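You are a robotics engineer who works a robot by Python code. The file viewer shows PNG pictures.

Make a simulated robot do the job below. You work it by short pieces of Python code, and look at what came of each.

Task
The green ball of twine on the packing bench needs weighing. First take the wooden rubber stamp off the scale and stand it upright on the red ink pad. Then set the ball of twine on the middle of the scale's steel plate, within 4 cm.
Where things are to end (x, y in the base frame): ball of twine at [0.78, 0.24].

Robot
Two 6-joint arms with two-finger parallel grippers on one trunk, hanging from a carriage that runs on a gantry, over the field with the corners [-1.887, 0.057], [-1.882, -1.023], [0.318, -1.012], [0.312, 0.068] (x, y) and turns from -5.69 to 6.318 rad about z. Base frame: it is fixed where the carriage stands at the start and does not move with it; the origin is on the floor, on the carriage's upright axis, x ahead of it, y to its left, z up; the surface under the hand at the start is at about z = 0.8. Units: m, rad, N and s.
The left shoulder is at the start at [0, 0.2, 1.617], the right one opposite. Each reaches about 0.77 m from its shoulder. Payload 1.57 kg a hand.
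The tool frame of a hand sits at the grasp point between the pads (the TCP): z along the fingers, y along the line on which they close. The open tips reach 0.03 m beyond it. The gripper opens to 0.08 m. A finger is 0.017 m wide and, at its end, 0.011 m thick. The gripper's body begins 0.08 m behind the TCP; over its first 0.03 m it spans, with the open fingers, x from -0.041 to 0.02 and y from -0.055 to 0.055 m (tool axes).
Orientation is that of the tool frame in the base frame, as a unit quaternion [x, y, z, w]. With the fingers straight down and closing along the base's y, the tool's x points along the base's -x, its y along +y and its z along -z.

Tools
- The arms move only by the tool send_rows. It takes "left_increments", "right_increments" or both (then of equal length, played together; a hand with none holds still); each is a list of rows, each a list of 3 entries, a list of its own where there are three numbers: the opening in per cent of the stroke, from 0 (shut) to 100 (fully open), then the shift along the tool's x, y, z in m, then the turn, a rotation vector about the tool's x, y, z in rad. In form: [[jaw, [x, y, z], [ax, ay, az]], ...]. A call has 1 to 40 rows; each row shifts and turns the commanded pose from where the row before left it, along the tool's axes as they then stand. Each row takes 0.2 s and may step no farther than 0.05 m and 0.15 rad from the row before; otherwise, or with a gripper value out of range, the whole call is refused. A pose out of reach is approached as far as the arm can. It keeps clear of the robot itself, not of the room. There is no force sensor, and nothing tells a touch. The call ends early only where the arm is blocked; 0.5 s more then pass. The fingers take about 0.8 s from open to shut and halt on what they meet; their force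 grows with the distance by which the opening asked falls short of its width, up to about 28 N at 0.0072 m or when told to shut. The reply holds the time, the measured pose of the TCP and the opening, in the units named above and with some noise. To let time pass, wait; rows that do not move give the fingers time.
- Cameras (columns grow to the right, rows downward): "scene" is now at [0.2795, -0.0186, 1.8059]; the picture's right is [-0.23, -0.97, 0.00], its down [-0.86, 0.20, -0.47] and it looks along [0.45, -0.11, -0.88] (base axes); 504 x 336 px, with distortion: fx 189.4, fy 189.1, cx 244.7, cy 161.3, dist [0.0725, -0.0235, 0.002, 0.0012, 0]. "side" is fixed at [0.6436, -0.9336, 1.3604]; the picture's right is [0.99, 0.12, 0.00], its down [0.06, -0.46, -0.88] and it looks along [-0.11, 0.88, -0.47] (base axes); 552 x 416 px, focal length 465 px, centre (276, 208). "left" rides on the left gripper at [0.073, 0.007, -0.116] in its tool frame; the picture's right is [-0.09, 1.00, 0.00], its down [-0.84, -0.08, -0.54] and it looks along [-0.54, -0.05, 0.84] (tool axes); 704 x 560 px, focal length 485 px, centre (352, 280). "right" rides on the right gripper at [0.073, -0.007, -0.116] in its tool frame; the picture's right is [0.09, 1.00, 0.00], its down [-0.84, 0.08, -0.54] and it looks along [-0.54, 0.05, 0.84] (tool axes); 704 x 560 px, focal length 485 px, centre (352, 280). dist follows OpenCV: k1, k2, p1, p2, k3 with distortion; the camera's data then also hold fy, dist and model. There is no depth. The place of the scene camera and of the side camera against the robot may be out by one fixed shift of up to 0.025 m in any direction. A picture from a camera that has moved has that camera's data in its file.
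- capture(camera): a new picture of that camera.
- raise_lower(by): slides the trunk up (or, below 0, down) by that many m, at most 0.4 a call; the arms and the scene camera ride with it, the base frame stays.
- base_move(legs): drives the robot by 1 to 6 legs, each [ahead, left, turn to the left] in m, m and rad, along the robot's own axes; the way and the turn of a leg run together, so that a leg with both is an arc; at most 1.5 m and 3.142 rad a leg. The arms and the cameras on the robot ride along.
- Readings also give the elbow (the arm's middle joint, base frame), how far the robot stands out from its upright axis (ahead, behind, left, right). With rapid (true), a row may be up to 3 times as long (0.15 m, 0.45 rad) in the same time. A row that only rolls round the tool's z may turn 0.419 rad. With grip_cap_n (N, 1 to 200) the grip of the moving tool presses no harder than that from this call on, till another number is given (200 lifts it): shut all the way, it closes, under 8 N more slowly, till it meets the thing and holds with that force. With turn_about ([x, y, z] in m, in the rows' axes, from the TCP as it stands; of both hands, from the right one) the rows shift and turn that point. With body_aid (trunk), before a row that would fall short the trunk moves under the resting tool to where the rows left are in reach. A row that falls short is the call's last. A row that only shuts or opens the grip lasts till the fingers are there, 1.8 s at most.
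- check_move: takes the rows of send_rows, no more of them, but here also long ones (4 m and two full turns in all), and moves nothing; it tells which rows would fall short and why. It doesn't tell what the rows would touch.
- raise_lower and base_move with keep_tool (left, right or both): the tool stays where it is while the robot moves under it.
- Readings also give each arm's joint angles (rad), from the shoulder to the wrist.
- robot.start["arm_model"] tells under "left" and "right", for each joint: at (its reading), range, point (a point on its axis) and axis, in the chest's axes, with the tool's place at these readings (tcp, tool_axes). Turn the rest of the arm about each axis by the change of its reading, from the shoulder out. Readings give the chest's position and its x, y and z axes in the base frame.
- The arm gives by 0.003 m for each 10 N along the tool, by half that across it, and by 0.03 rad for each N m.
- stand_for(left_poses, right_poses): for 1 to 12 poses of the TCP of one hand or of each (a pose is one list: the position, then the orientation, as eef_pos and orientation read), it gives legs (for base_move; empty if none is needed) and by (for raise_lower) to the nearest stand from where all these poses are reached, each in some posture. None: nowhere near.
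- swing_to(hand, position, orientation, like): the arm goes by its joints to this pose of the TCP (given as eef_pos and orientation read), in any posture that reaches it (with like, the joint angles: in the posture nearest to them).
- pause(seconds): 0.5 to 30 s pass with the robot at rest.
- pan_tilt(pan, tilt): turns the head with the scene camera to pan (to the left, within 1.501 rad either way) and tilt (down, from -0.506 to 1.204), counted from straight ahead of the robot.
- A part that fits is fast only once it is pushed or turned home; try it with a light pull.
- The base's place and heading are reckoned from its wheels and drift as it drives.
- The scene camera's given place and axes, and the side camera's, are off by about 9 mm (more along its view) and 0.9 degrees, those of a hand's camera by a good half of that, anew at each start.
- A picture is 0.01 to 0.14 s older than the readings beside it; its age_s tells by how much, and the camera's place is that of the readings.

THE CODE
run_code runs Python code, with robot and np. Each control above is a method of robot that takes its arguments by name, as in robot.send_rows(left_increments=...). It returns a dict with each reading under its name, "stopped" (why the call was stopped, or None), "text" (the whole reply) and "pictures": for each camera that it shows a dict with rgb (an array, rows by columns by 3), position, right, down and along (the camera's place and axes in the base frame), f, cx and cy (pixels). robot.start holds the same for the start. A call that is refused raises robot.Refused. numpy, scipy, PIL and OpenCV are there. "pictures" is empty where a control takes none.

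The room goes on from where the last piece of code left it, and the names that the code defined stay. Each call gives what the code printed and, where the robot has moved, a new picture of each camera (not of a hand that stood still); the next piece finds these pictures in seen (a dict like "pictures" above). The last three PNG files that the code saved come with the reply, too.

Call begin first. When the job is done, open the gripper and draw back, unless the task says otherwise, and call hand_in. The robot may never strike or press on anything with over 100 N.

Request:
begin()

```text
The code runs in /workdir/runs/start0.
clock: 0.0
left_eef_pos: [0.3705, 0.1427, 1.0008]
left_orientation: [-0.001, 1.0, 0.0, 0.0]
left_opening: 0.0799
left_joint angles: [-0.152, 0.648, 0.0, 0.262, 0.0, -0.909, 0.152]
left_elbow: [0.209, 0.1668, 1.3966]
right_eef_pos: [0.3709, -0.1469, 1.0]
right_orientation: [0.0, 1.0, 0.0, 0.0]
right_opening: 0.0801
right_joint angles: [-0.143, 0.606, 0.0, 0.354, 0.0, -0.96, 0.143]
right_elbow: [0.1993, -0.1695, 1.3905]
trunk travel left (down, up): [-0.617, 0.019]
robot x, y, heading: [-0.0004, 0.0018, 0.003]
stands out: [0.414, 0.094, 0.271, 0.271]
chest position: [-0.0006, -0.0003, 1.6169]
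chest axes: [[1.0, 0.0, 0.0], [0.0, 1.0, 0.0], [0.0, 0.0, 1.0]]
head pan, tilt: [-0.23, 1.086]
at 0 s; pictures: scene, right, left, side
```

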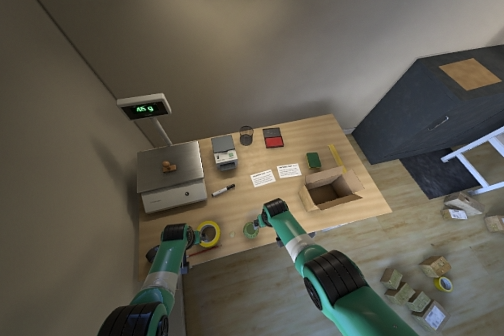

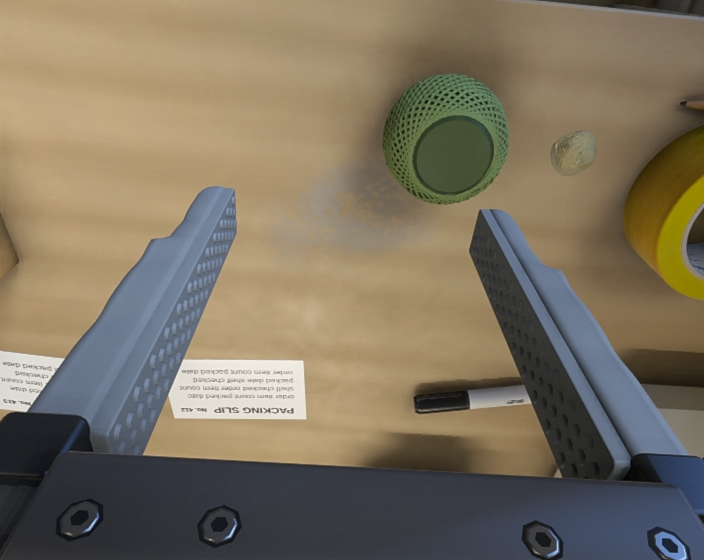

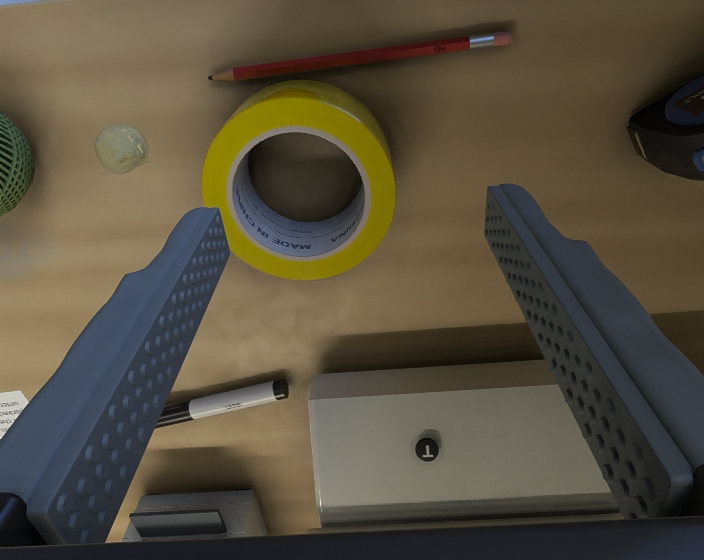

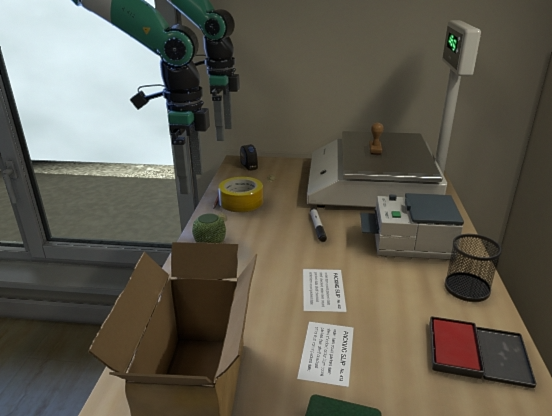

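```python
from PIL import Image
import cv2
st=robot.start
print(st.keys())
for k,v in st['pictures'].items():
    print(k,{a:b for a,b in v.items() if a!='rgb'})
print(st['arm_model'])
def zoom(p,box,s,name):
    im=Image.fromarray(p['rgb']).crop(box); im=im.resize((im.width*s,im.height*s),Image.BICUBIC); im.save(name)
P0=st['pictures']
zoom(P0['scene'],(110,80,400,290),4,'a.png')
zoom(P0['side'],(290,100,480,230),6,'b.png')
zoom(P0['side'],(400,220,552,416),5,'c.png')
```

```text
dict_keys(['stopped', 'text', 'clock', 'left_eef_pos', 'left_orientation', 'left_opening', 'left_joint angles', 'left_elbow', 'right_eef_pos', 'right_orientation', 'right_opening', 'right_joint angles', 'right_elbow', 'trunk travel left (down, up)', 'robot x, y, heading', 'stands out', 'chest position', 'chest axes', 'head pan, tilt', 'pictures', 'arm_model'])
scene {'position': array([ 0.2795, -0.0186,  1.8059]), 'right': array([-0.2282, -0.9736,  0.    ]), 'down': array([-0.8615,  0.202 , -0.4659]), 'along': array([ 0.4536, -0.1063, -0.8849]), 'f': 189.4, 'cx': 244.7, 'cy': 161.3, 'fy': 189.1, 'dist': array([ 0.0725, -0.0235,  0.002 ,  0.0012,  0.    ]), 'model': 'radial', 'age_s': 0.036}
right {'position': array([ 0.2966, -0.1516,  1.1175]), 'right': array([-9.200e-02,  9.957e-01, -5.000e-04]), 'down': array([0.8369, 0.0776, 0.5418]), 'along': array([ 0.5395,  0.0494, -0.8404]), 'f': 484.8, 'cx': 352.0, 'cy': 280.0, 'age_s': 0.033}
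left {'position': array([0.2958, 0.1494, 1.1164]), 'right': array([ 9.250e-02,  9.957e-01, -6.000e-04]), 'down': array([ 0.8358, -0.0773,  0.5437]), 'along': array([ 0.5413, -0.0508, -0.8394]), 'f': 484.8, 'cx': 352.0, 'cy': 280.0, 'age_s': 0.034}
side {'position': array([ 0.6436, -0.9336,  1.3604]), 'right': array([0.9926, 0.1213, 0.    ]), 'down': array([ 0.0566, -0.4627, -0.8847]), 'along': array([-0.1073,  0.8781, -0.4662]), 'f': 465.4, 'cx': 276.0, 'cy': 208.0, 'age_s': 0.114}
{'left': {'at': [-0.15132, 0.64752, 0.0, 0.2625, 0.0, -0.90949, 0.15132], 'range': [[-1.8675, 1.8675], [-1.15192, 2.16421], [0.0, 0.0], [0.03491, 2.56563], [-2.86234, 2.86234], [-0.95993, 2.00713], [-3.00197, 3.00197]], 'point': [[0.0, 0.1996, 0.0952], [0.0, 0.1996, 0.0], [0.0542, 0.1913, -0.0725], [0.207, 0.168, -0.2214], [0.2454, 0.1621, -0.2939], [0.3702, 0.1431, -0.3921], [0.3703, 0.1431, -0.4621]], 'axis': [[0.0, 0.0, 1.0], [-0.1508, -0.9886, 0.0], [0.0, 0.0, 0.0], [-0.1508, -0.9886, 0.0], [-0.7806, 0.1191, 0.6136], [-0.1508, -0.9886, 0.0], [-0.0006, 0.0, 1.0]], 'slides': [False, False, False, False, False, False, False], 'tcp': [0.3704, 0.1431, -0.6171], 'tool_axes': [[-1.0, 0.0, -0.0006], [0.0, 1.0, 0.0], [0.0006, 0.0, -1.0]]}, 'right': {'at': [-0.14329, 0.60493, 0.0, 0.355, 0.0, -0.95993, 0.14329], 'range': [[-1.8675, 1.8675], [-1.15192, 2.16421], [0.0, 0.0], [0.03491, 2.56563], [-2.86234, 2.86234], [-0.95993, 2.00713], [-3.00197, 3.00197]], 'point': [[0.0, -0.1996, 0.0952], [0.0, -0.1996, 0.0], [0.0512, -0.1922, -0.0747], [0.1977, -0.171, -0.2301], [0.2397, -0.165, -0.3006], [0.3694, -0.1463, -0.3923], [0.3694, -0.1463, -0.4623]], 'axis': [[0.0, 0.0, -1.0], [0.1429, -0.9897, 0.0], [0.0, 0.0, 0.0], [0.1429, -0.9897, 0.0], [0.8108, 0.117, -0.5735], [0.1429, -0.9897, 0.0], [0.0001, 0.0,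 -1.0]], 'slides': [False, False, False, False, False, False, False], 'tcp': [0.3694, -0.1463, -0.6173], 'tool_axes': [[-1.0, -0.0001, -0.0001], [-0.0001, 1.0, 0.0], [0.0001, 0.0, -1.0]]}}
at 0 s; pictures: a.png, b.png, c.png
```

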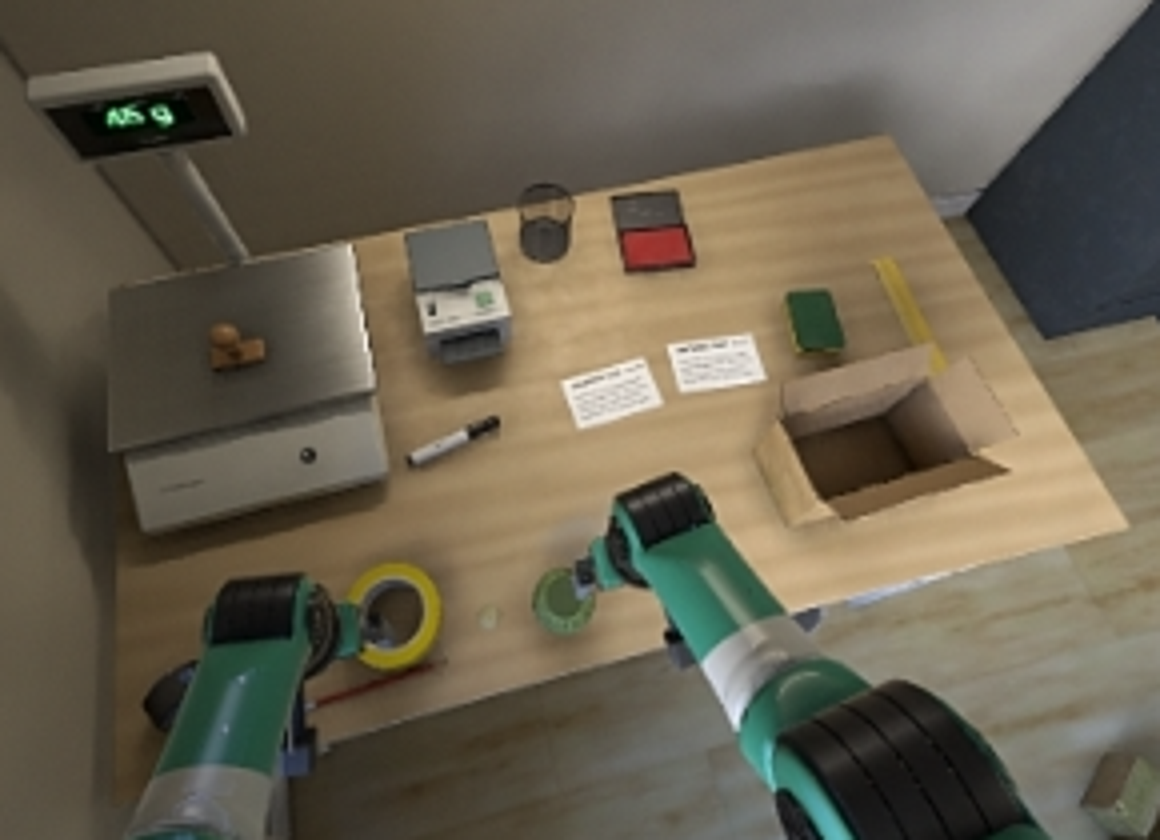

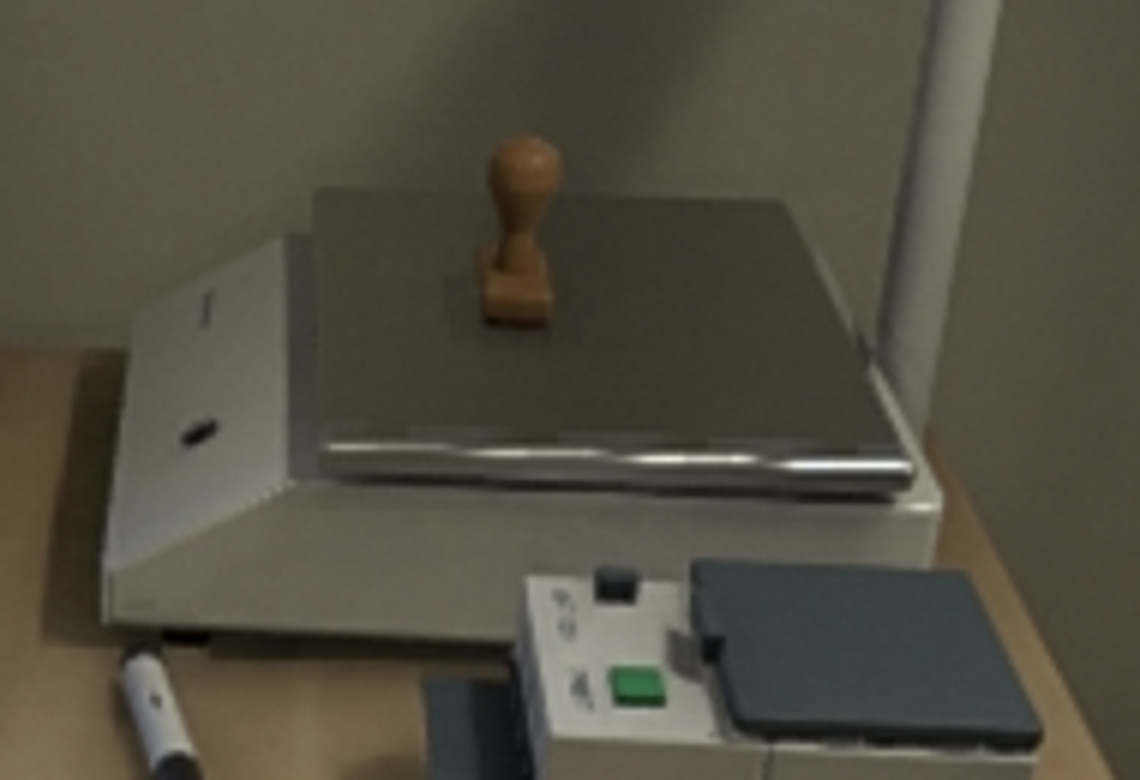

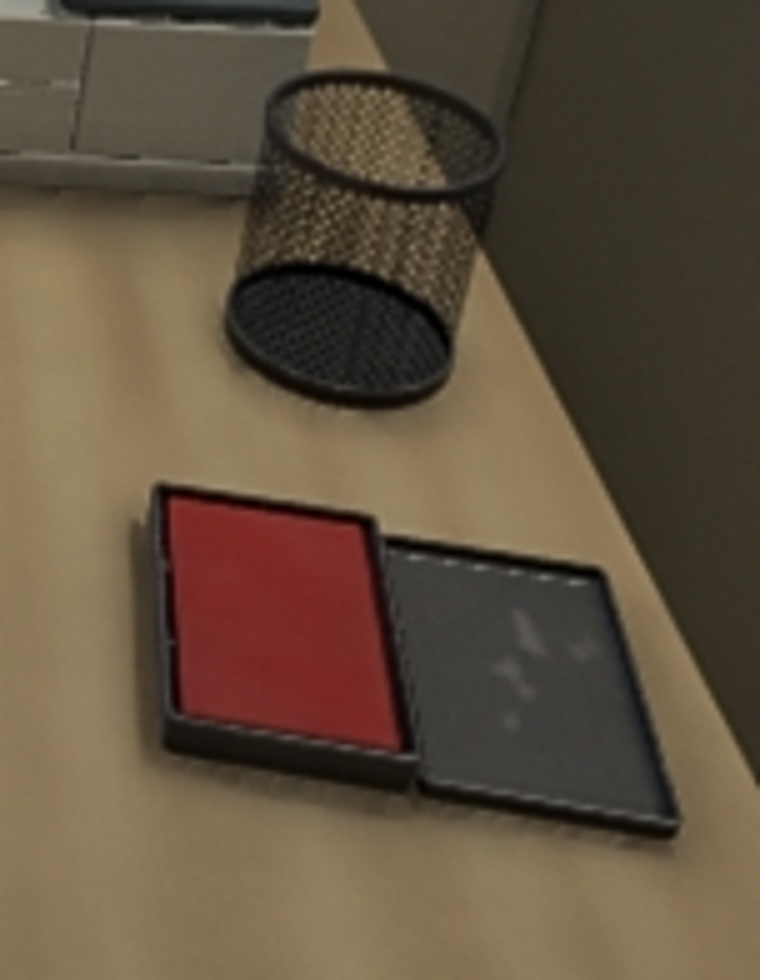

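```python
from scipy.spatial.transform import Rotation as R
np.set_printoptions(precision=4,suppress=True)
def ray(p,u,v):
    K=np.array([[p['f'],0,p['cx']],[0,p.get('fy',p['f']),p['cy']],[0,0,1]])
    if p.get('dist') is not None:
        x,y=cv2.undistortPoints(np.array([[[u,v]]],float),K,np.array(p['dist']))[0,0]
    else: x,y=(u-p['cx'])/p['f'],(v-p['cy'])/p['f']
    d=x*np.array(p['right'])+y*np.array(p['down'])+np.array(p['along'])
    return np.array(p['position']),d/np.linalg.norm(d)
def onz(p,u,v,z):
    o,d=ray(p,u,v); return o+d*(z-o[2])/d[2]
def tri(*obs):
    A=np.zeros((3,3));b=np.zeros(3);rs=[ray(*o) for o in obs]
    for o,d in rs:
        M=np.eye(3)-np.outer(d,d);A+=M;b+=M@o
    x=np.linalg.solve(A,b)
    return x,np.array([np.linalg.norm(np.cross(x-o,d)) for o,d in rs])
def proj(p,X):
    d=np.array(X)-p['position']; c=np.array([d@p['right'],d@p['down'],d@p['along']])
    K=np.array([[p['f'],0,p['cx']],[0,p.get('fy',p['f']),p['cy']],[0,0,1]])
    dist=np.array(p['dist']) if p.get('dist') is not None else np.zeros(5)
    return cv2.projectPoints(c[None],np.zeros(3),np.zeros(3),K,dist)[0][0,0]
sc=lambda u,v:(P0['scene'],110+u/4,80+v/4)
sb=lambda u,v:(P0['side'],290+u/6,100+v/6)
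sd=lambda u,v:(P0['side'],400+u/5,220+v/5)
print('knob',tri(sc(225,336),sb(525,172)))
print('plate',tri(sc(376,390),sb(325,447)),tri(sc(352,245),sb(912,465)),tri(sc(108,290),sb(782,203)),tri(sc(108,450),sb(316,188)))
print('pad',tri(sc(657,249),sd(283,620)))
for a,b in [((624,272),(160,485)),((695,266),(168,715)),((686,226),(415,755)),((618,232),(378,517))]: print(tri(sc(*a),sd(*b)))
print('twine top',tri((P0['right'],453,155),(P0['side'],208,218),sc(562,601)))
print('pebble',tri((P0['right'],574,152),(P0['left'],122,149)))
print('pencil tip',tri((P0['right'],681,103),(P0['left'],209,78)))
print('display',tri(sc(135,110),(P0['side'],453,42)))
print('slip',tri((P0['right'],306,419),sc(562,381)))
```

```text
knob (array([0.768 , 0.2532, 0.9827]), array([0.0051, 0.0051]))
plate (array([0.686 , 0.0951, 0.9174]), array([0.0053, 0.0053])) (array([0.9108, 0.0991, 0.9201]), array([0.0044, 0.0044])) (array([0.91  , 0.419 , 0.9194]), array([0.0058, 0.0058])) (array([0.6831, 0.4131, 0.9187]), array([0.0047, 0.0047]))
pad (array([ 0.8666, -0.3447,  0.8227]), array([0.0043, 0.0043]))
(array([ 0.8384, -0.2838,  0.8228]), array([0.0041, 0.0041]))
(array([ 0.823 , -0.3913,  0.8237]), array([0.0046, 0.0046]))
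(array([ 0.8936, -0.3999,  0.8261]), array([0.0057, 0.0057]))
(array([ 0.9083, -0.294 ,  0.8256]), array([0.0049, 0.0049]))
twine top (array([ 0.3893, -0.0804,  0.8667]), array([0.0169, 0.0062, 0.0129]))
pebble (array([ 0.3797, -0.0035,  0.8167]), array([0.0013, 0.0013]))
pencil tip (array([0.3462, 0.058 , 0.8048]), array([0.002, 0.002]))
display (array([0.9219, 0.2572, 1.2007]), array([0.007, 0.007]))
slip (array([ 0.7212, -0.1611,  0.7476]), array([0.0029, 0.0029]))
at 0 s; pictures: none, as the robot has not moved
```

```python
from scipy.optimize import least_squares
AM=st['arm_model']
def fk(h,q,allpts=False):
    m=AM[h]; T=np.eye(4); pts=[]
    for i in range(7):
        ax=np.array(m['axis'][i]); p=np.array(m['point'][i])
        pts.append((T@np.r_[p,1])[:3])
        if np.linalg.norm(ax)<.5: continue
        Rm=R.from_rotvec(ax/np.linalg.norm(ax)*(q[i]-m['at'][i])).as_matrix()
        A=np.eye(4);A[:3,:3]=Rm;A[:3,3]=p-Rm@p
        T=T@A
    P=(T@np.r_[m['tcp'],1])[:3]; Rm=T[:3,:3]@np.array(m['tool_axes']).T
    return (P,Rm,pts) if allpts else (P,Rm)
def ori(tilt,yaw=0,roll=0):
    R0=np.diag([-1.,1,-1])
    return R.from_euler('z',yaw,degrees=True).as_matrix()@R.from_euler('y',-tilt,degrees=True).as_matrix()@R0@R.from_euler('z',roll,degrees=True).as_matrix()
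def ik(h,P,Rm,chest,q0=None):
    m=AM[h]; idx=[0,1,3,4,5,6]; rg=np.array(m['range'])[idx]
    q0=np.array(m['at'] if q0 is None else q0)
    def f(x):
        q=np.zeros(7);q[idx]=x
        p,r=fk(h,q); return np.r_[p+chest-P,0.2*R.from_matrix(r.T@Rm).as_rotvec()]
    s=least_squares(f,np.clip(q0[idx],rg[:,0]+1e-3,rg[:,1]-1e-3),bounds=(rg[:,0],rg[:,1]))
    q=np.zeros(7);q[idx]=s.x
    return q,np.linalg.norm(s.fun)
print(ori(30))
for t in (20,30,35,40,45):
  print('tilt',t)
  for nm,P,xy in [('stamp',(0.75,0.24,0.97),(0.29,0.03)),('stampup',(0.75,0.24,1.08),(0.29,0.03)),('pad',(0.85,-0.36,0.88),(0.29,-0.56)),('padup',(0.85,-0.36,0.98),(0.29,-0.56)),('tw',(0.38,-0.09,0.83),(0,-0.29)),('twsc',(0.78,0.24,0.94),(0.29,0.03))]:
    ok=[z for z in np.arange(1.2,1.64,0.03) if ik('left',np.array(P),ori(t),np.array([*xy,z]))[1]<1e-3]
    print('  ',nm,np.round(ok[:1]+ok[-1:],2))
```

```text
[[-0.866  0.     0.5  ]
 [ 0.     1.     0.   ]
 [-0.5    0.    -0.866]]
tilt 20
   stamp [1.53 1.56]
   stampup []
   pad []
   padup [1.44 1.44]
   tw [1.44 1.47]
   twsc [1.5 1.5]
tilt 30
   stamp [1.5  1.56]
   stampup [1.62 1.62]
   pad [1.35 1.38]
   padup [1.47 1.47]
   tw [1.38 1.47]
   twsc [1.47 1.5 ]
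tilt 35
   stamp [1.5  1.56]
   stampup [1.59 1.62]
   pad [1.35 1.38]
   padup [1.44 1.47]
   tw [1.38 1.47]
   twsc [1.44 1.53]
tilt 40
   stamp [1.47 1.56]
   stampup [1.56 1.62]
   pad [1.32 1.38]
   padup [1.44 1.5 ]
   tw [1.32 1.47]
   twsc [1.41 1.53]
tilt 45
   stamp [1.44 1.56]
   stampup [1.53 1.62]
   pad [1.29 1.38]
   padup [1.41 1.5 ]
   tw [1.29 1.47]
   twsc [1.38 1.5 ]
at 0 s; pictures: none, as the robot has not moved
```

```python
from scipy.spatial.transform import Slerp
S=dict(st)
def upd(r):
    global S
    for k,v in r.items():
        if k not in('pictures','text'): S[k]=v
    if r.get('stopped'): print('STOPPED',r['stopped'])
    return r
def pose(h): return np.array(S[h+'_eef_pos']),R.from_quat(S[h+'_orientation']).as_matrix()
JAW={'left':100,'right':100}
def mkrows(h,wps,jaw=None,step=0.025,astep=0.09,start=None):
    p,r=pose(h) if start is None else start
    jaw=JAW[h] if jaw is None else jaw
    rows=[]
    for P,Rm in wps:
        P=np.array(P,float); Rm=r if Rm is None else Rm
        rv=R.from_matrix(r.T@Rm).as_rotvec()
        n=int(max(1,np.ceil(np.linalg.norm(P-p)/step),np.ceil(np.linalg.norm(rv)/astep)))
        d=(P-p)/n
        for i in range(n):
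            rows.append([float(jaw),(r.T@d).tolist(),(rv/n).tolist()])
            r=r@R.from_rotvec(rv/n).as_matrix()
        p=P
    return rows
def show(h='left'):
    p,r=pose(h)
    print(h,'pos',p,'z-axis',r[:,2],'y-axis',r[:,1],'open',S[h+'_opening'],'q',S[h+'_joint angles'],'chest',S['chest position'],'base',S['robot x, y, heading'])
def chk(h,wps,**k):
    r=robot.check_move(**{h+'_increments':mkrows(h,wps,**k)}); print(r['text']); return r
def go(h,wps,jaw=None,step=0.025,astep=0.09,**k):
    rows=mkrows(h,wps,jaw,step,astep)
    if jaw is not None: JAW[h]=jaw
    r=upd(robot.send_rows(**{h+'_increments':rows},**k)); show(h); return r
for a,b in [((779,420),(237,243)),((790,528),(172,243)),((758,449),(237,243))]:
    print(tri(sc(*a),(P0['side'],*b)))
print(tri(sc(781,385),(P0['side'],256,254)))
ch=np.array(S['chest position'])
for q in ([0,-0.7,0,2.3,0,0,0],[0,-0.3,0,2.2,0,-0.3,0],[0,0.0,0,2.2,0,-0.6,0],[0,0.3,0,2.2,0,-0.9,0],[0,0.8,0,1.6,0,-0.9,0]):
    P,Rm,pts=fk('right',q,True); print(q,P,Rm[:,2],pts[3],pts[5])
print(ik('left',np.array([0.40,0.2,1.13]),ori(40),ch))
chk('left',[((0.40,0.2,1.13),ori(40))])
```

```text
(array([ 0.5158, -0.3539,  0.9903]), array([0.0018, 0.0018]))
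(array([ 0.4044, -0.3285,  0.9658]), array([0.0015, 0.0015]))
(array([ 0.5017, -0.3245,  0.9691]), array([0.0057, 0.0057]))
(array([ 0.552 , -0.374 ,  0.9882]), array([0.0061, 0.0061]))
[0, -0.7, 0, 2.3, 0, 0, 0] [ 0.2914 -0.1996 -0.2731] [0.9996 0.0001 0.0293] [-0.1695 -0.1996 -0.2532] [ 0.0665 -0.1996 -0.2797]
[0, -0.3, 0, 2.2, 0, -0.3, 0] [ 0.4006 -0.1996 -0.2482] [0.9996 0.0001 0.0293] [-0.0575 -0.1996 -0.2992] [ 0.1757 -0.1996 -0.2548]
[0, 0.0, 0, 2.2, 0, -0.6, 0] [ 0.4681 -0.1996 -0.1849] [0.9996 0.0001 0.0293] [ 0.0335 -0.1995 -0.3029] [ 0.2432 -0.1996 -0.1915]
[0, 0.3, 0, 2.2, 0, -0.9, 0] [ 0.5138 -0.1996 -0.1045] [0.9996 0.0001 0.0293] [ 0.1215 -0.1995 -0.2795] [ 0.2889 -0.1996 -0.1111]
[0, 0.8, 0, 1.6, 0, -0.9, 0] [ 0.6484 -0.1996 -0.0521] [ 0.9975  0.0001 -0.0706] [ 0.2406 -0.1995 -0.187 ] [ 0.424  -0.1996 -0.0362]
(array([ 0.0029, -0.0513,  0.    ,  1.7143,  0.0023, -0.9599, -0.0035]), np.float64(0.0011500340603848216))
left hand would fall short: row 1, 2, 3, 4, 5, 6, 7, 8 (row 1: joint 5 at its end (1 is at the shoulder); short by 0.017 m and 0.087 rad; another posture of the arm reaches the last pose; with body_aid the robot looks for a place from which the rows are in reach)
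at 0 s; pictures: scene, side
```

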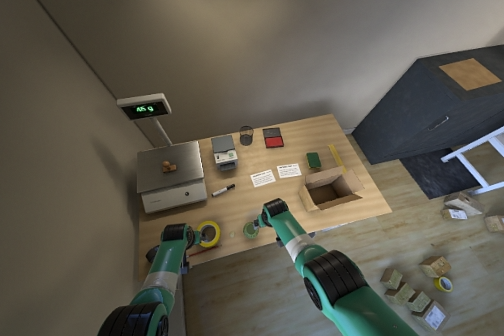

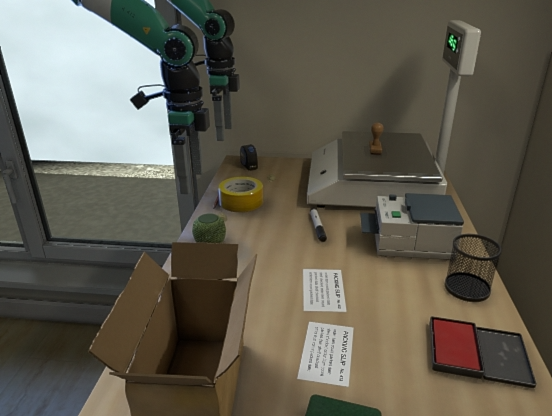

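```python
for uv in [(445,160),(480,192),(352,135),(371,165)]: print(uv,onz(P0['scene'],*uv,0))
r=upd(robot.pan_tilt(pan=-1.45,tilt=0.8))
p=robot.capture(camera='scene')['pictures']['scene']; zoom(p,(0,0,504,336),2,'a.png'); PR=p
print({a:b for a,b in p.items() if a!='rgb'})
r=upd(robot.pan_tilt(pan=1.2,tilt=0.7))
p=robot.capture(camera='scene')['pictures']['scene']; zoom(p,(0,0,504,336),2,'b.png'); PL=p
print({a:b for a,b in p.items() if a!='rgb'})
```

```text
(445, 160) [ 0.7544 -2.2448  0.    ]
(480, 192) [ 0.3861 -2.3191  0.    ]
(352, 135) [ 1.2581 -1.4993  0.    ]
(371, 165) [ 0.8657 -1.5018  0.    ]
{'position': array([ 0.2129, -0.1063,  1.8333]), 'right': array([-0.9927, -0.1204,  0.    ]), 'down': array([-0.0862,  0.7108, -0.6981]), 'along': array([ 0.0841, -0.693 , -0.716 ]), 'f': 189.4, 'cx': 244.7, 'cy': 161.3, 'fy': 189.1, 'dist': array([ 0.0725, -0.0235,  0.002 ,  0.0012,  0.    ]), 'model': 'radial', 'age_s': 0.045}
{'position': array([0.2413, 0.1061, 1.8442]), 'right': array([ 0.9319, -0.3627,  0.    ]), 'down': array([-0.2335, -0.6   , -0.7651]), 'along': array([ 0.2775,  0.713 , -0.6439]), 'f': 189.4, 'cx': 244.7, 'cy': 161.3, 'fy': 189.1, 'dist': array([ 0.0725, -0.0235,  0.002 ,  0.0012,  0.    ]), 'model': 'radial', 'age_s': 0.048}
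at 5 s; pictures: scene, side, a.png, b.png
```

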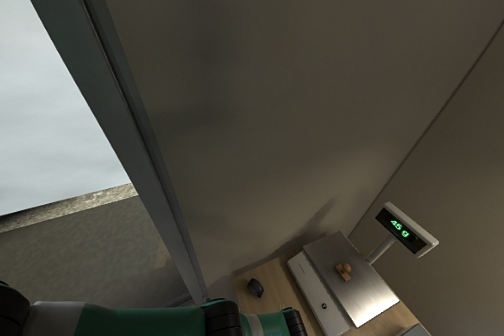

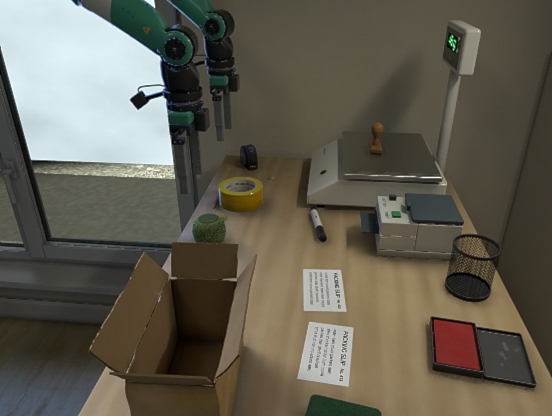

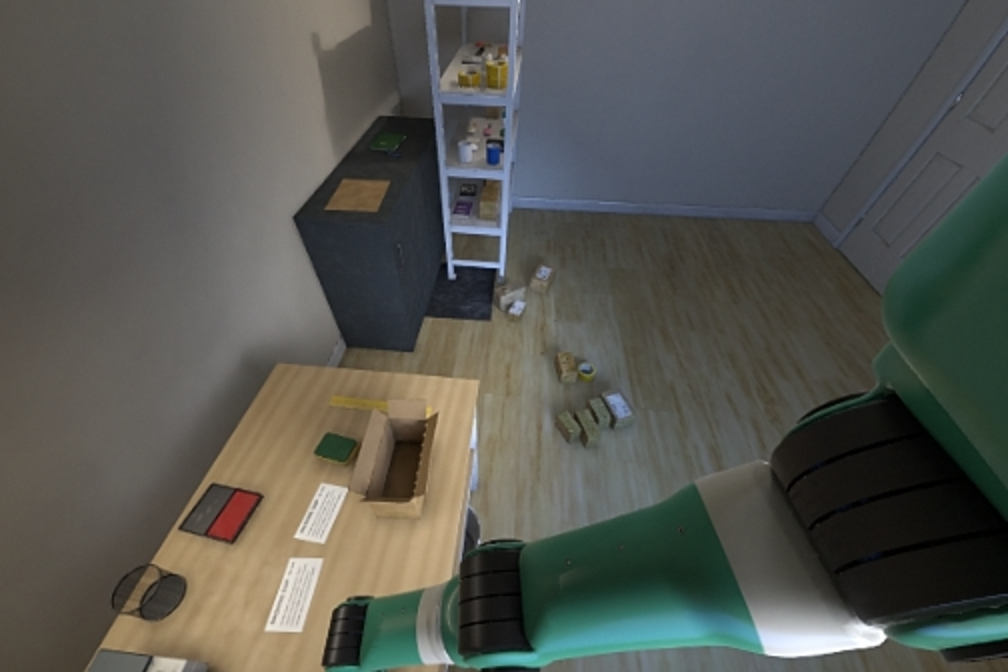

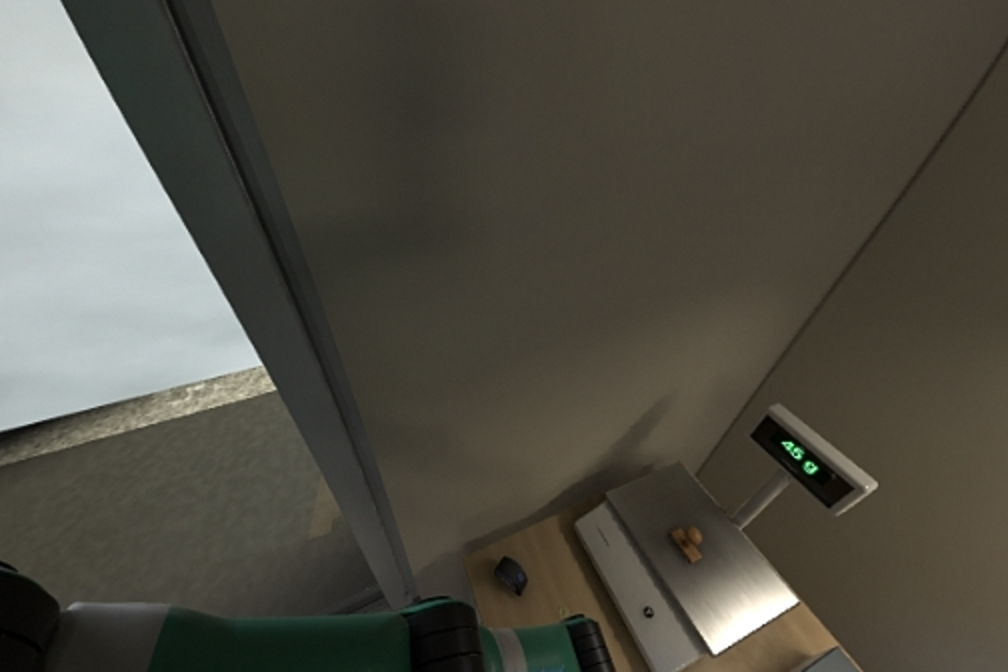

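```python
def chest():
    return np.array(S['chest position']),np.array(S['chest axes']).T
def qwps(h,qs,dq=0.1):
    c,Rc=chest(); q0=np.array(S[h+'_joint angles']); w=[]
    for q1 in qs:
        q1=np.array(q1,float); n=int(np.ceil(np.abs(q1-q0).max()/dq))
        for i in range(1,n+1):
            P,Rm=fk(h,q0+(q1-q0)*i/n); w.append((c+Rc@P,Rc@Rm))
        q0=q1
    return w
wr=qwps('right',[[0,0.1,0,1.6,0,-0.6,0],[0.9,-0.1,0,1.8,0,-0.6,0]])
wl=qwps('left',[[0,0.2,0,1.3,0,-0.8,0]])
print(np.array([w[0] for w in wr])[::3], np.array([w[0] for w in wl])[::2])
a=chk('right',wr,step=0.048,astep=0.14); b=chk('left',wl,step=0.048,astep=0.14)
print(a.keys())
```

```text
[[ 0.3883 -0.1483  1.0032]
 [ 0.4395 -0.1562  1.0277]
 [ 0.4775 -0.1683  1.0728]
 [ 0.4989 -0.1834  1.1361]
 [ 0.5009 -0.1999  1.214 ]
 [ 0.4594 -0.3422  1.2105]
 [ 0.3802 -0.4604  1.2082]
 [ 0.2736 -0.5454  1.2073]] [[0.3846 0.1457 1.0011]
 [0.4111 0.1536 1.0088]
 [0.4333 0.1632 1.0233]
 [0.4508 0.1743 1.0444]
 [0.463  0.1865 1.0716]
 [0.4695 0.1993 1.1047]]
every row is in reach
every row is in reach
dict_keys(['stopped', 'text', 'every row is in reach', 'pictures'])
at 5 s; pictures: scene, side
```

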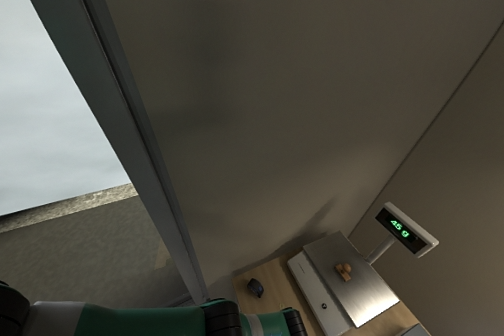

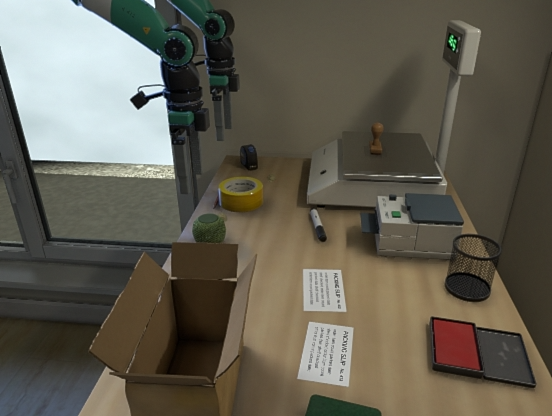

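```python
r=go('right',wr,step=0.048,astep=0.14)
r=go('left',wl,step=0.048,astep=0.14)
r=upd(robot.pan_tilt(pan=0.0,tilt=1.0))
```

```text
right pos [ 0.2716 -0.5438  1.2076] z-axis [ 0.5544 -0.6984 -0.4527] y-axis [ 0.7827  0.6224 -0.0017] open 0.0801 q [0.909, -0.106, 0.0, 1.805, 0.017, -0.599, -0.019] chest [-0.0006, -0.0003, 1.6169] base [-0.0004, 0.0018, 0.003]
left pos [0.4693 0.199  1.1041] z-axis [ 0.6426 -0.0019 -0.7662] y-axis [ 0.0007  1.     -0.0019] open 0.0799 q [0.0, 0.201, 0.0, 1.295, 0.0, -0.801, 0.0] chest [-0.0006, -0.0003, 1.6174] base [-0.0004, 0.0018, 0.003]
at 15 s; pictures: scene, right, left, side
```

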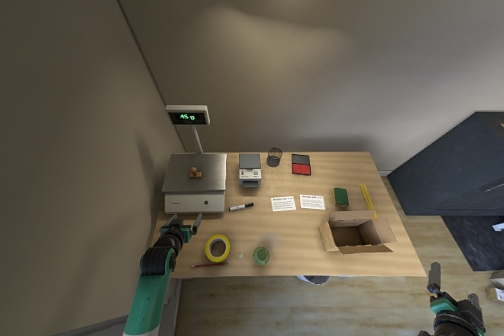

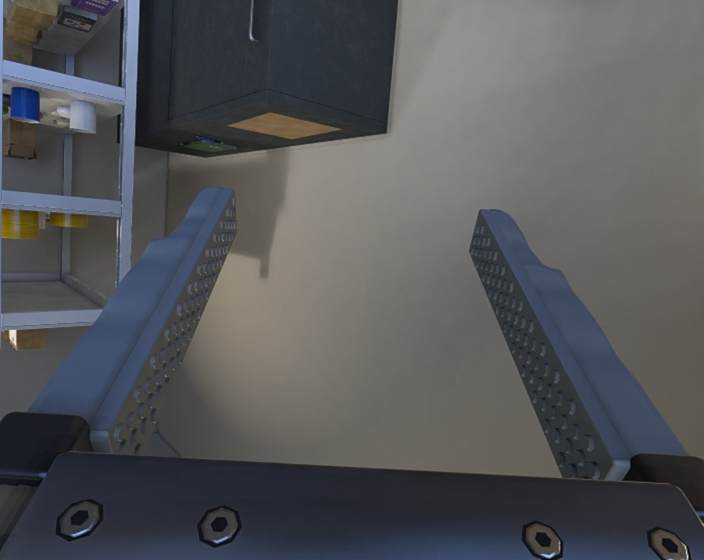

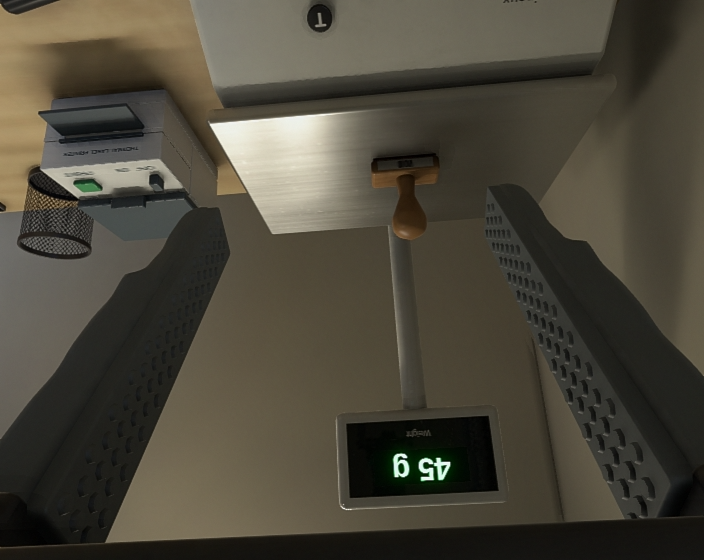

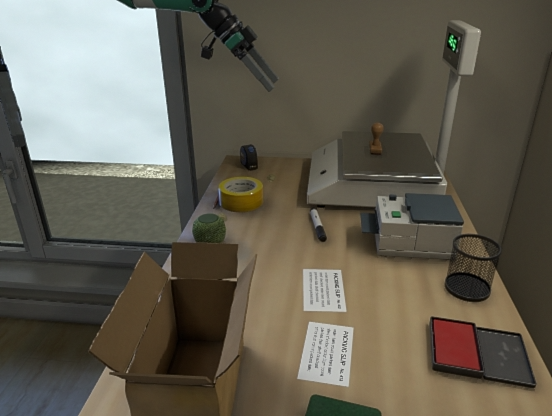

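```python
V={'l1':seen['left'],'s1':seen['scene']}
for t in (25,30,35):
    print('tilt',t)
    for rr in (0.30,0.34,0.38,0.42,0.46):
        ok=[z for z in np.arange(-0.74,-0.3,0.01) if ik('left',np.array([rr,0.2,z]),ori(t),np.zeros(3),[0,0.2,0,1.2,0,-0.8,0])[1]<3e-4]
        print('  ',rr,np.round(ok[:1]+ok[-1:],2))
r=upd(robot.base_move(legs=[[0,0,-0.87]])); show(); show('right')
w=qwps('left',[[0.87,0.2,0,1.3,0,-0.8,0]],dq=0.07)
print(w[-1][0])
r=go('left',w,step=0.048,astep=0.14)
r=upd(robot.pan_tilt(pan=0.87,tilt=1.1))
```

```text
tilt 25
   0.3 [-0.7  -0.59]
   0.34 [-0.68 -0.59]
   0.38 [-0.66 -0.58]
   0.42 [-0.63 -0.57]
   0.46 [-0.6  -0.55]
tilt 30
   0.3 [-0.7  -0.55]
   0.34 [-0.68 -0.56]
   0.38 [-0.66 -0.56]
   0.42 [-0.64 -0.55]
   0.46 [-0.61 -0.53]
tilt 35
   0.3 [-0.69 -0.52]
   0.34 [-0.68 -0.53]
   0.38 [-0.66 -0.53]
   0.42 [-0.64 -0.52]
   0.46 [-0.61 -0.51]
left pos [ 0.4557 -0.2304  1.1055] z-axis [ 0.4153 -0.4895 -0.7667] y-axis [0.764  0.6452 0.0018] open 0.0799 q [0.0, 0.201, 0.0, 1.293, -0.002, -0.799, 0.002] chest [-0.0006, -0.0003, 1.6174] base [-0.0004, 0.0002, -0.87]
right pos [-0.241  -0.559   1.2076] z-axis [-0.1788 -0.8738 -0.4523] y-axis [ 0.9801 -0.1987 -0.0035] open 0.0801 q [0.904, -0.106, 0.0, 1.803, 0.005, -0.595, -0.009] chest [-0.0006, -0.0003, 1.6174] base [-0.0004, 0.0002, -0.87]
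[0.6222 0.1279 1.1052]
left pos [0.6221 0.1291 1.1032] z-axis [ 0.6426 -0.007  -0.7662] y-axis [ 0.0058  1.     -0.0043] open 0.0799 q [0.88, 0.199, 0.0, 1.288, 0.017, -0.789, -0.021] chest [-0.0006, -0.0003, 1.6174] base [-0.0004, 0.0002, -0.87]
at 22 s; pictures: scene, right, left, side
```

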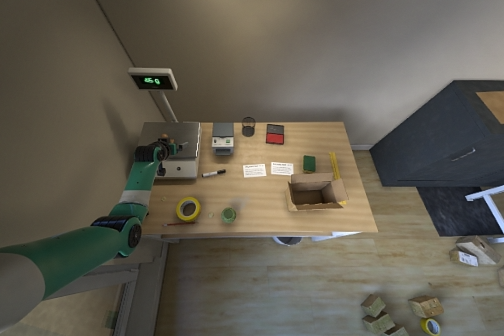

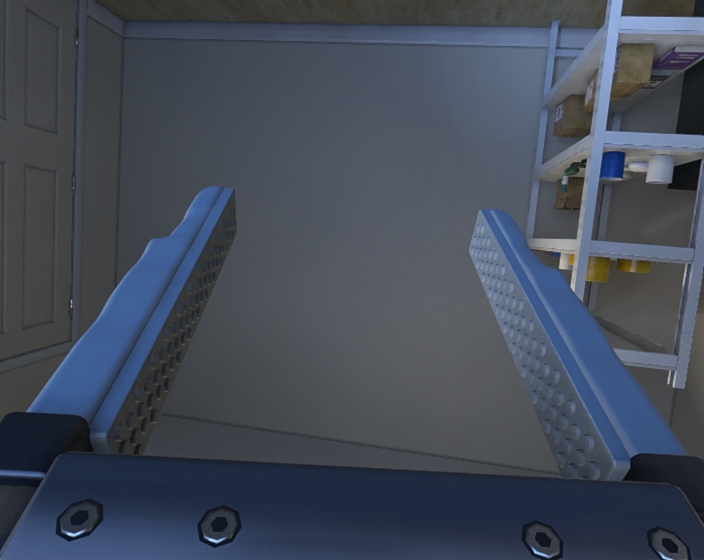

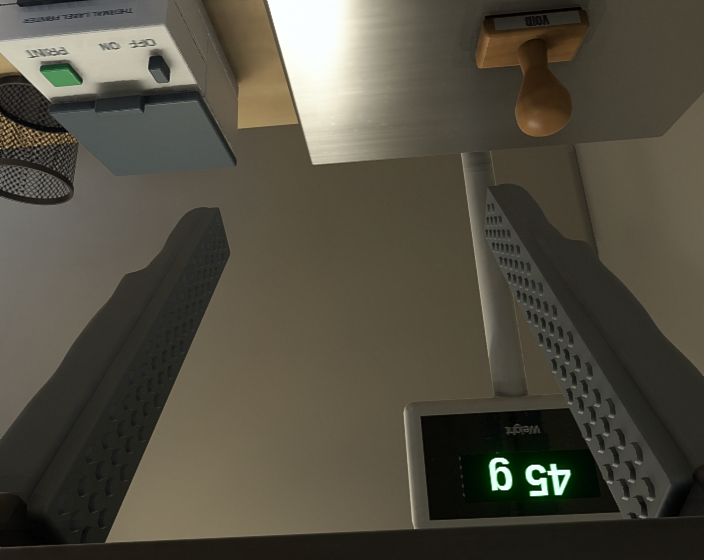

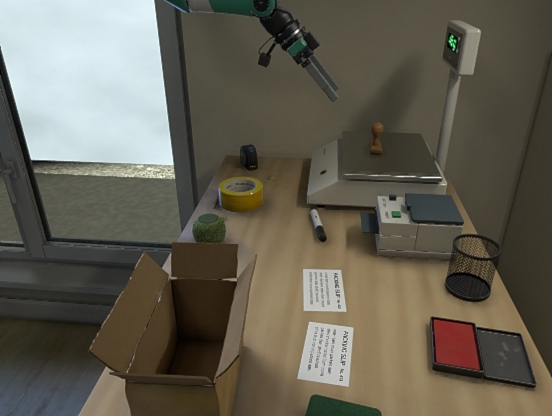

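```python
V['l2']=seen['left']; V['s2']=seen['scene']
print(tri((V['l1'],409,221),(V['l2'],543,108)))
def bmove(dx,dy,dth=0,**k):
    th=S['robot x, y, heading'][2]
    a=np.cos(th)*dx+np.sin(th)*dy; l=-np.sin(th)*dx+np.cos(th)*dy
    r=upd(robot.base_move(legs=[[float(a),float(l),float(dth)]],**k)); show(); return r
w=[((0.47,0.129,1.07),ori(40)),((0.46,0.14,1.045),ori(30))]
a=chk('left',w)
if a.get('every row is in reach'):
    r=go('left',w)
    V['l3']=r['pictures'].get('left') or robot.capture(camera='left')['pictures']['left']
    r=bmove(0.20,0.045)
```

```text
(array([0.737 , 0.2394, 0.971 ]), array([0.0003, 0.0003]))
every row is in reach
at 22 s; pictures: scene, side
```

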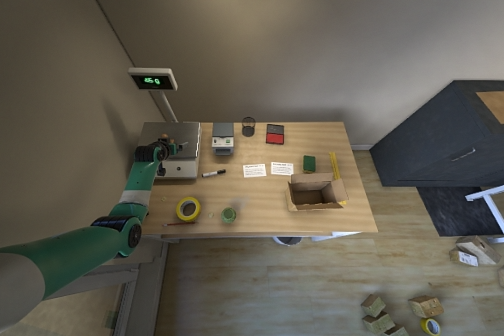

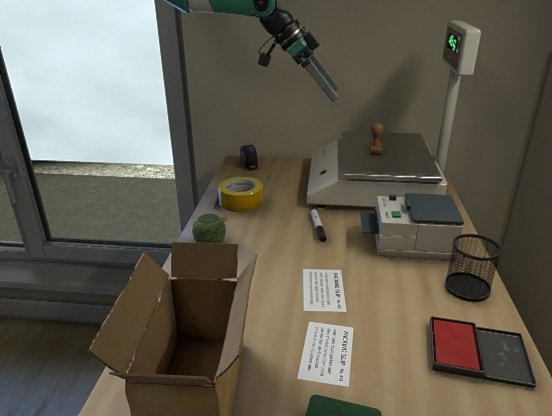

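```python
def okc(h,w,**k):
    t=robot.check_move(**{h+'_increments':mkrows(h,w,**k)})['text']; print(t); return 'every row is in reach' in t
def cap(c): return robot.capture(camera=c)['pictures'][c]
r=go('left',w)
V['l3']=cap('left'); zoom(V['l3'],(0,0,704,560),1,'a.png')
r=bmove(0.20,0.045)
```

```text
left pos [0.4592 0.1405 1.0449] z-axis [ 0.5019  0.0019 -0.8649] y-axis [-0.0005  1.      0.0019] open 0.0799 q [0.93, -0.211, 0.0, 1.597, 0.04, -0.86, -0.08] chest [-0.0006, -0.0003, 1.6174] base [-0.0004, 0.0002, -0.87]
left pos [0.6592 0.1875 1.0455] z-axis [ 0.5003  0.0005 -0.8659] y-axis [-0.0019  1.     -0.0005] open 0.0799 q [0.929, -0.209, 0.0, 1.597, 0.038, -0.864, -0.075] chest [0.1993, 0.0462, 1.6187] base [0.1978, 0.0445, -0.873]
at 26 s; pictures: scene, right, left, side, a.png
```

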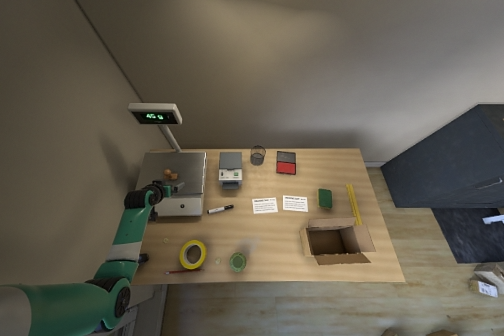

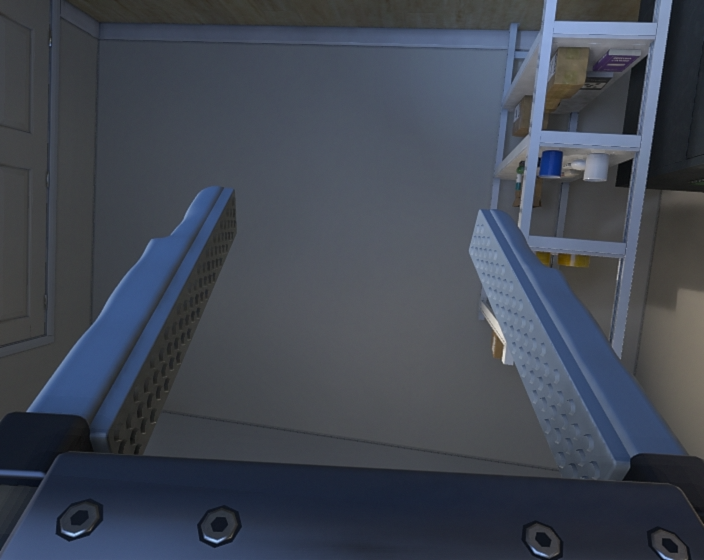

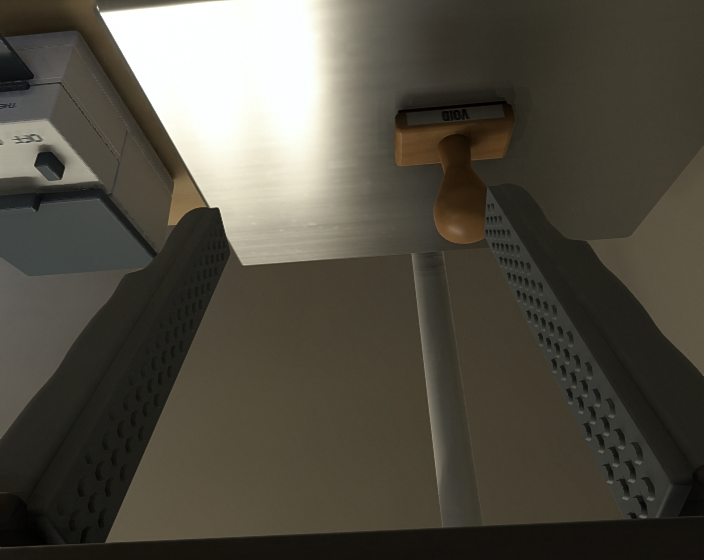

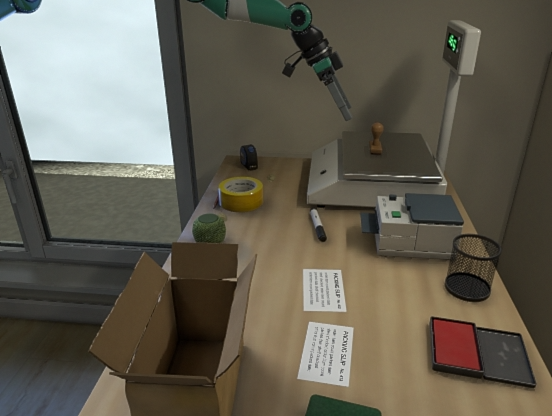

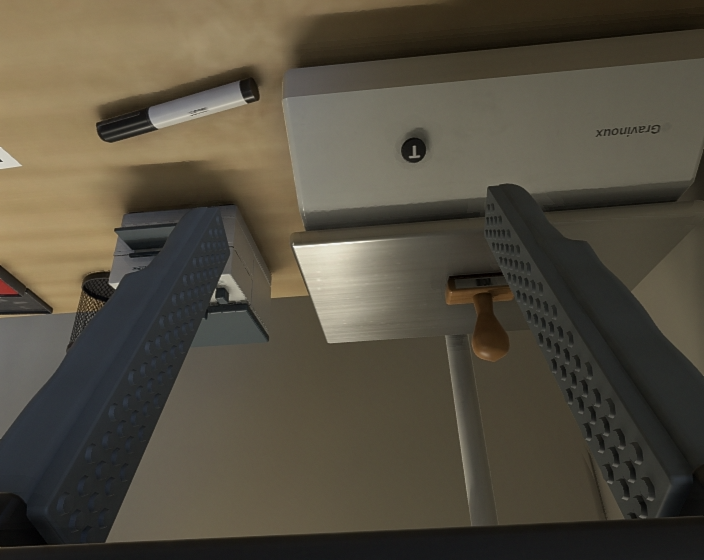

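```python
V['l4']=seen['left']; V['s4']=seen['scene']
print(tri((V['l1'],409,221),(V['l2'],543,108),(V['l3'],491,343),(V['l4'],463,213)))
r=upd(robot.raise_lower(by=-0.025)); show()
w=[((0.675,0.24,1.03),ori(30))]
if okc('left',w): r=go('left',w)
V['l5']=cap('left')
p,Rm=pose('left')
for s in (-1,1):
    for x in (-0.0085,0,0.0085): print(s,x,proj(V['l5'],p+Rm@np.array([x,s*0.04,0.03])))
print('tcp',proj(V['l5'],p))
zoom(V['l5'],(180,60,540,340),3,'a.png')
zoom(V['l4'],(330,60,600,300),4,'b.png')
```

```text
(array([0.7368, 0.2396, 0.9724]), array([0.0015, 0.0009, 0.0012, 0.0015]))
left pos [0.6597 0.1864 1.019 ] z-axis [ 0.5003  0.0005 -0.8659] y-axis [-0.0019  1.     -0.0005] open 0.0799 q [0.929, -0.208, 0.0, 1.588, 0.038, -0.855, -0.075] chest [0.2009, 0.0467, 1.5945] base [0.2038, 0.0432, -0.87]
every row is in reach
left pos [0.676  0.242  1.0307] z-axis [ 0.5003 -0.0019 -0.8659] y-axis [ 0.0005  1.     -0.0019] open 0.0799 q [1.175, -0.136, 0.0, 1.573, 0.19, -0.939, -0.379] chest [0.2008, 0.0466, 1.5946] base [0.2038, 0.0431, -0.87]
-1 -0.0085 [241.0981 259.8885]
-1 0 [235.676  238.2928]
-1 0.0085 [229.9417 215.4538]
1 -0.0085 [473.0978 241.0705]
1 0 [474.1935 218.3978]
1 0.0085 [475.3539 194.3864]
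tcp [353.7848 276.6115]
at 28 s; pictures: scene, right, left, side, a.png, b.png
```

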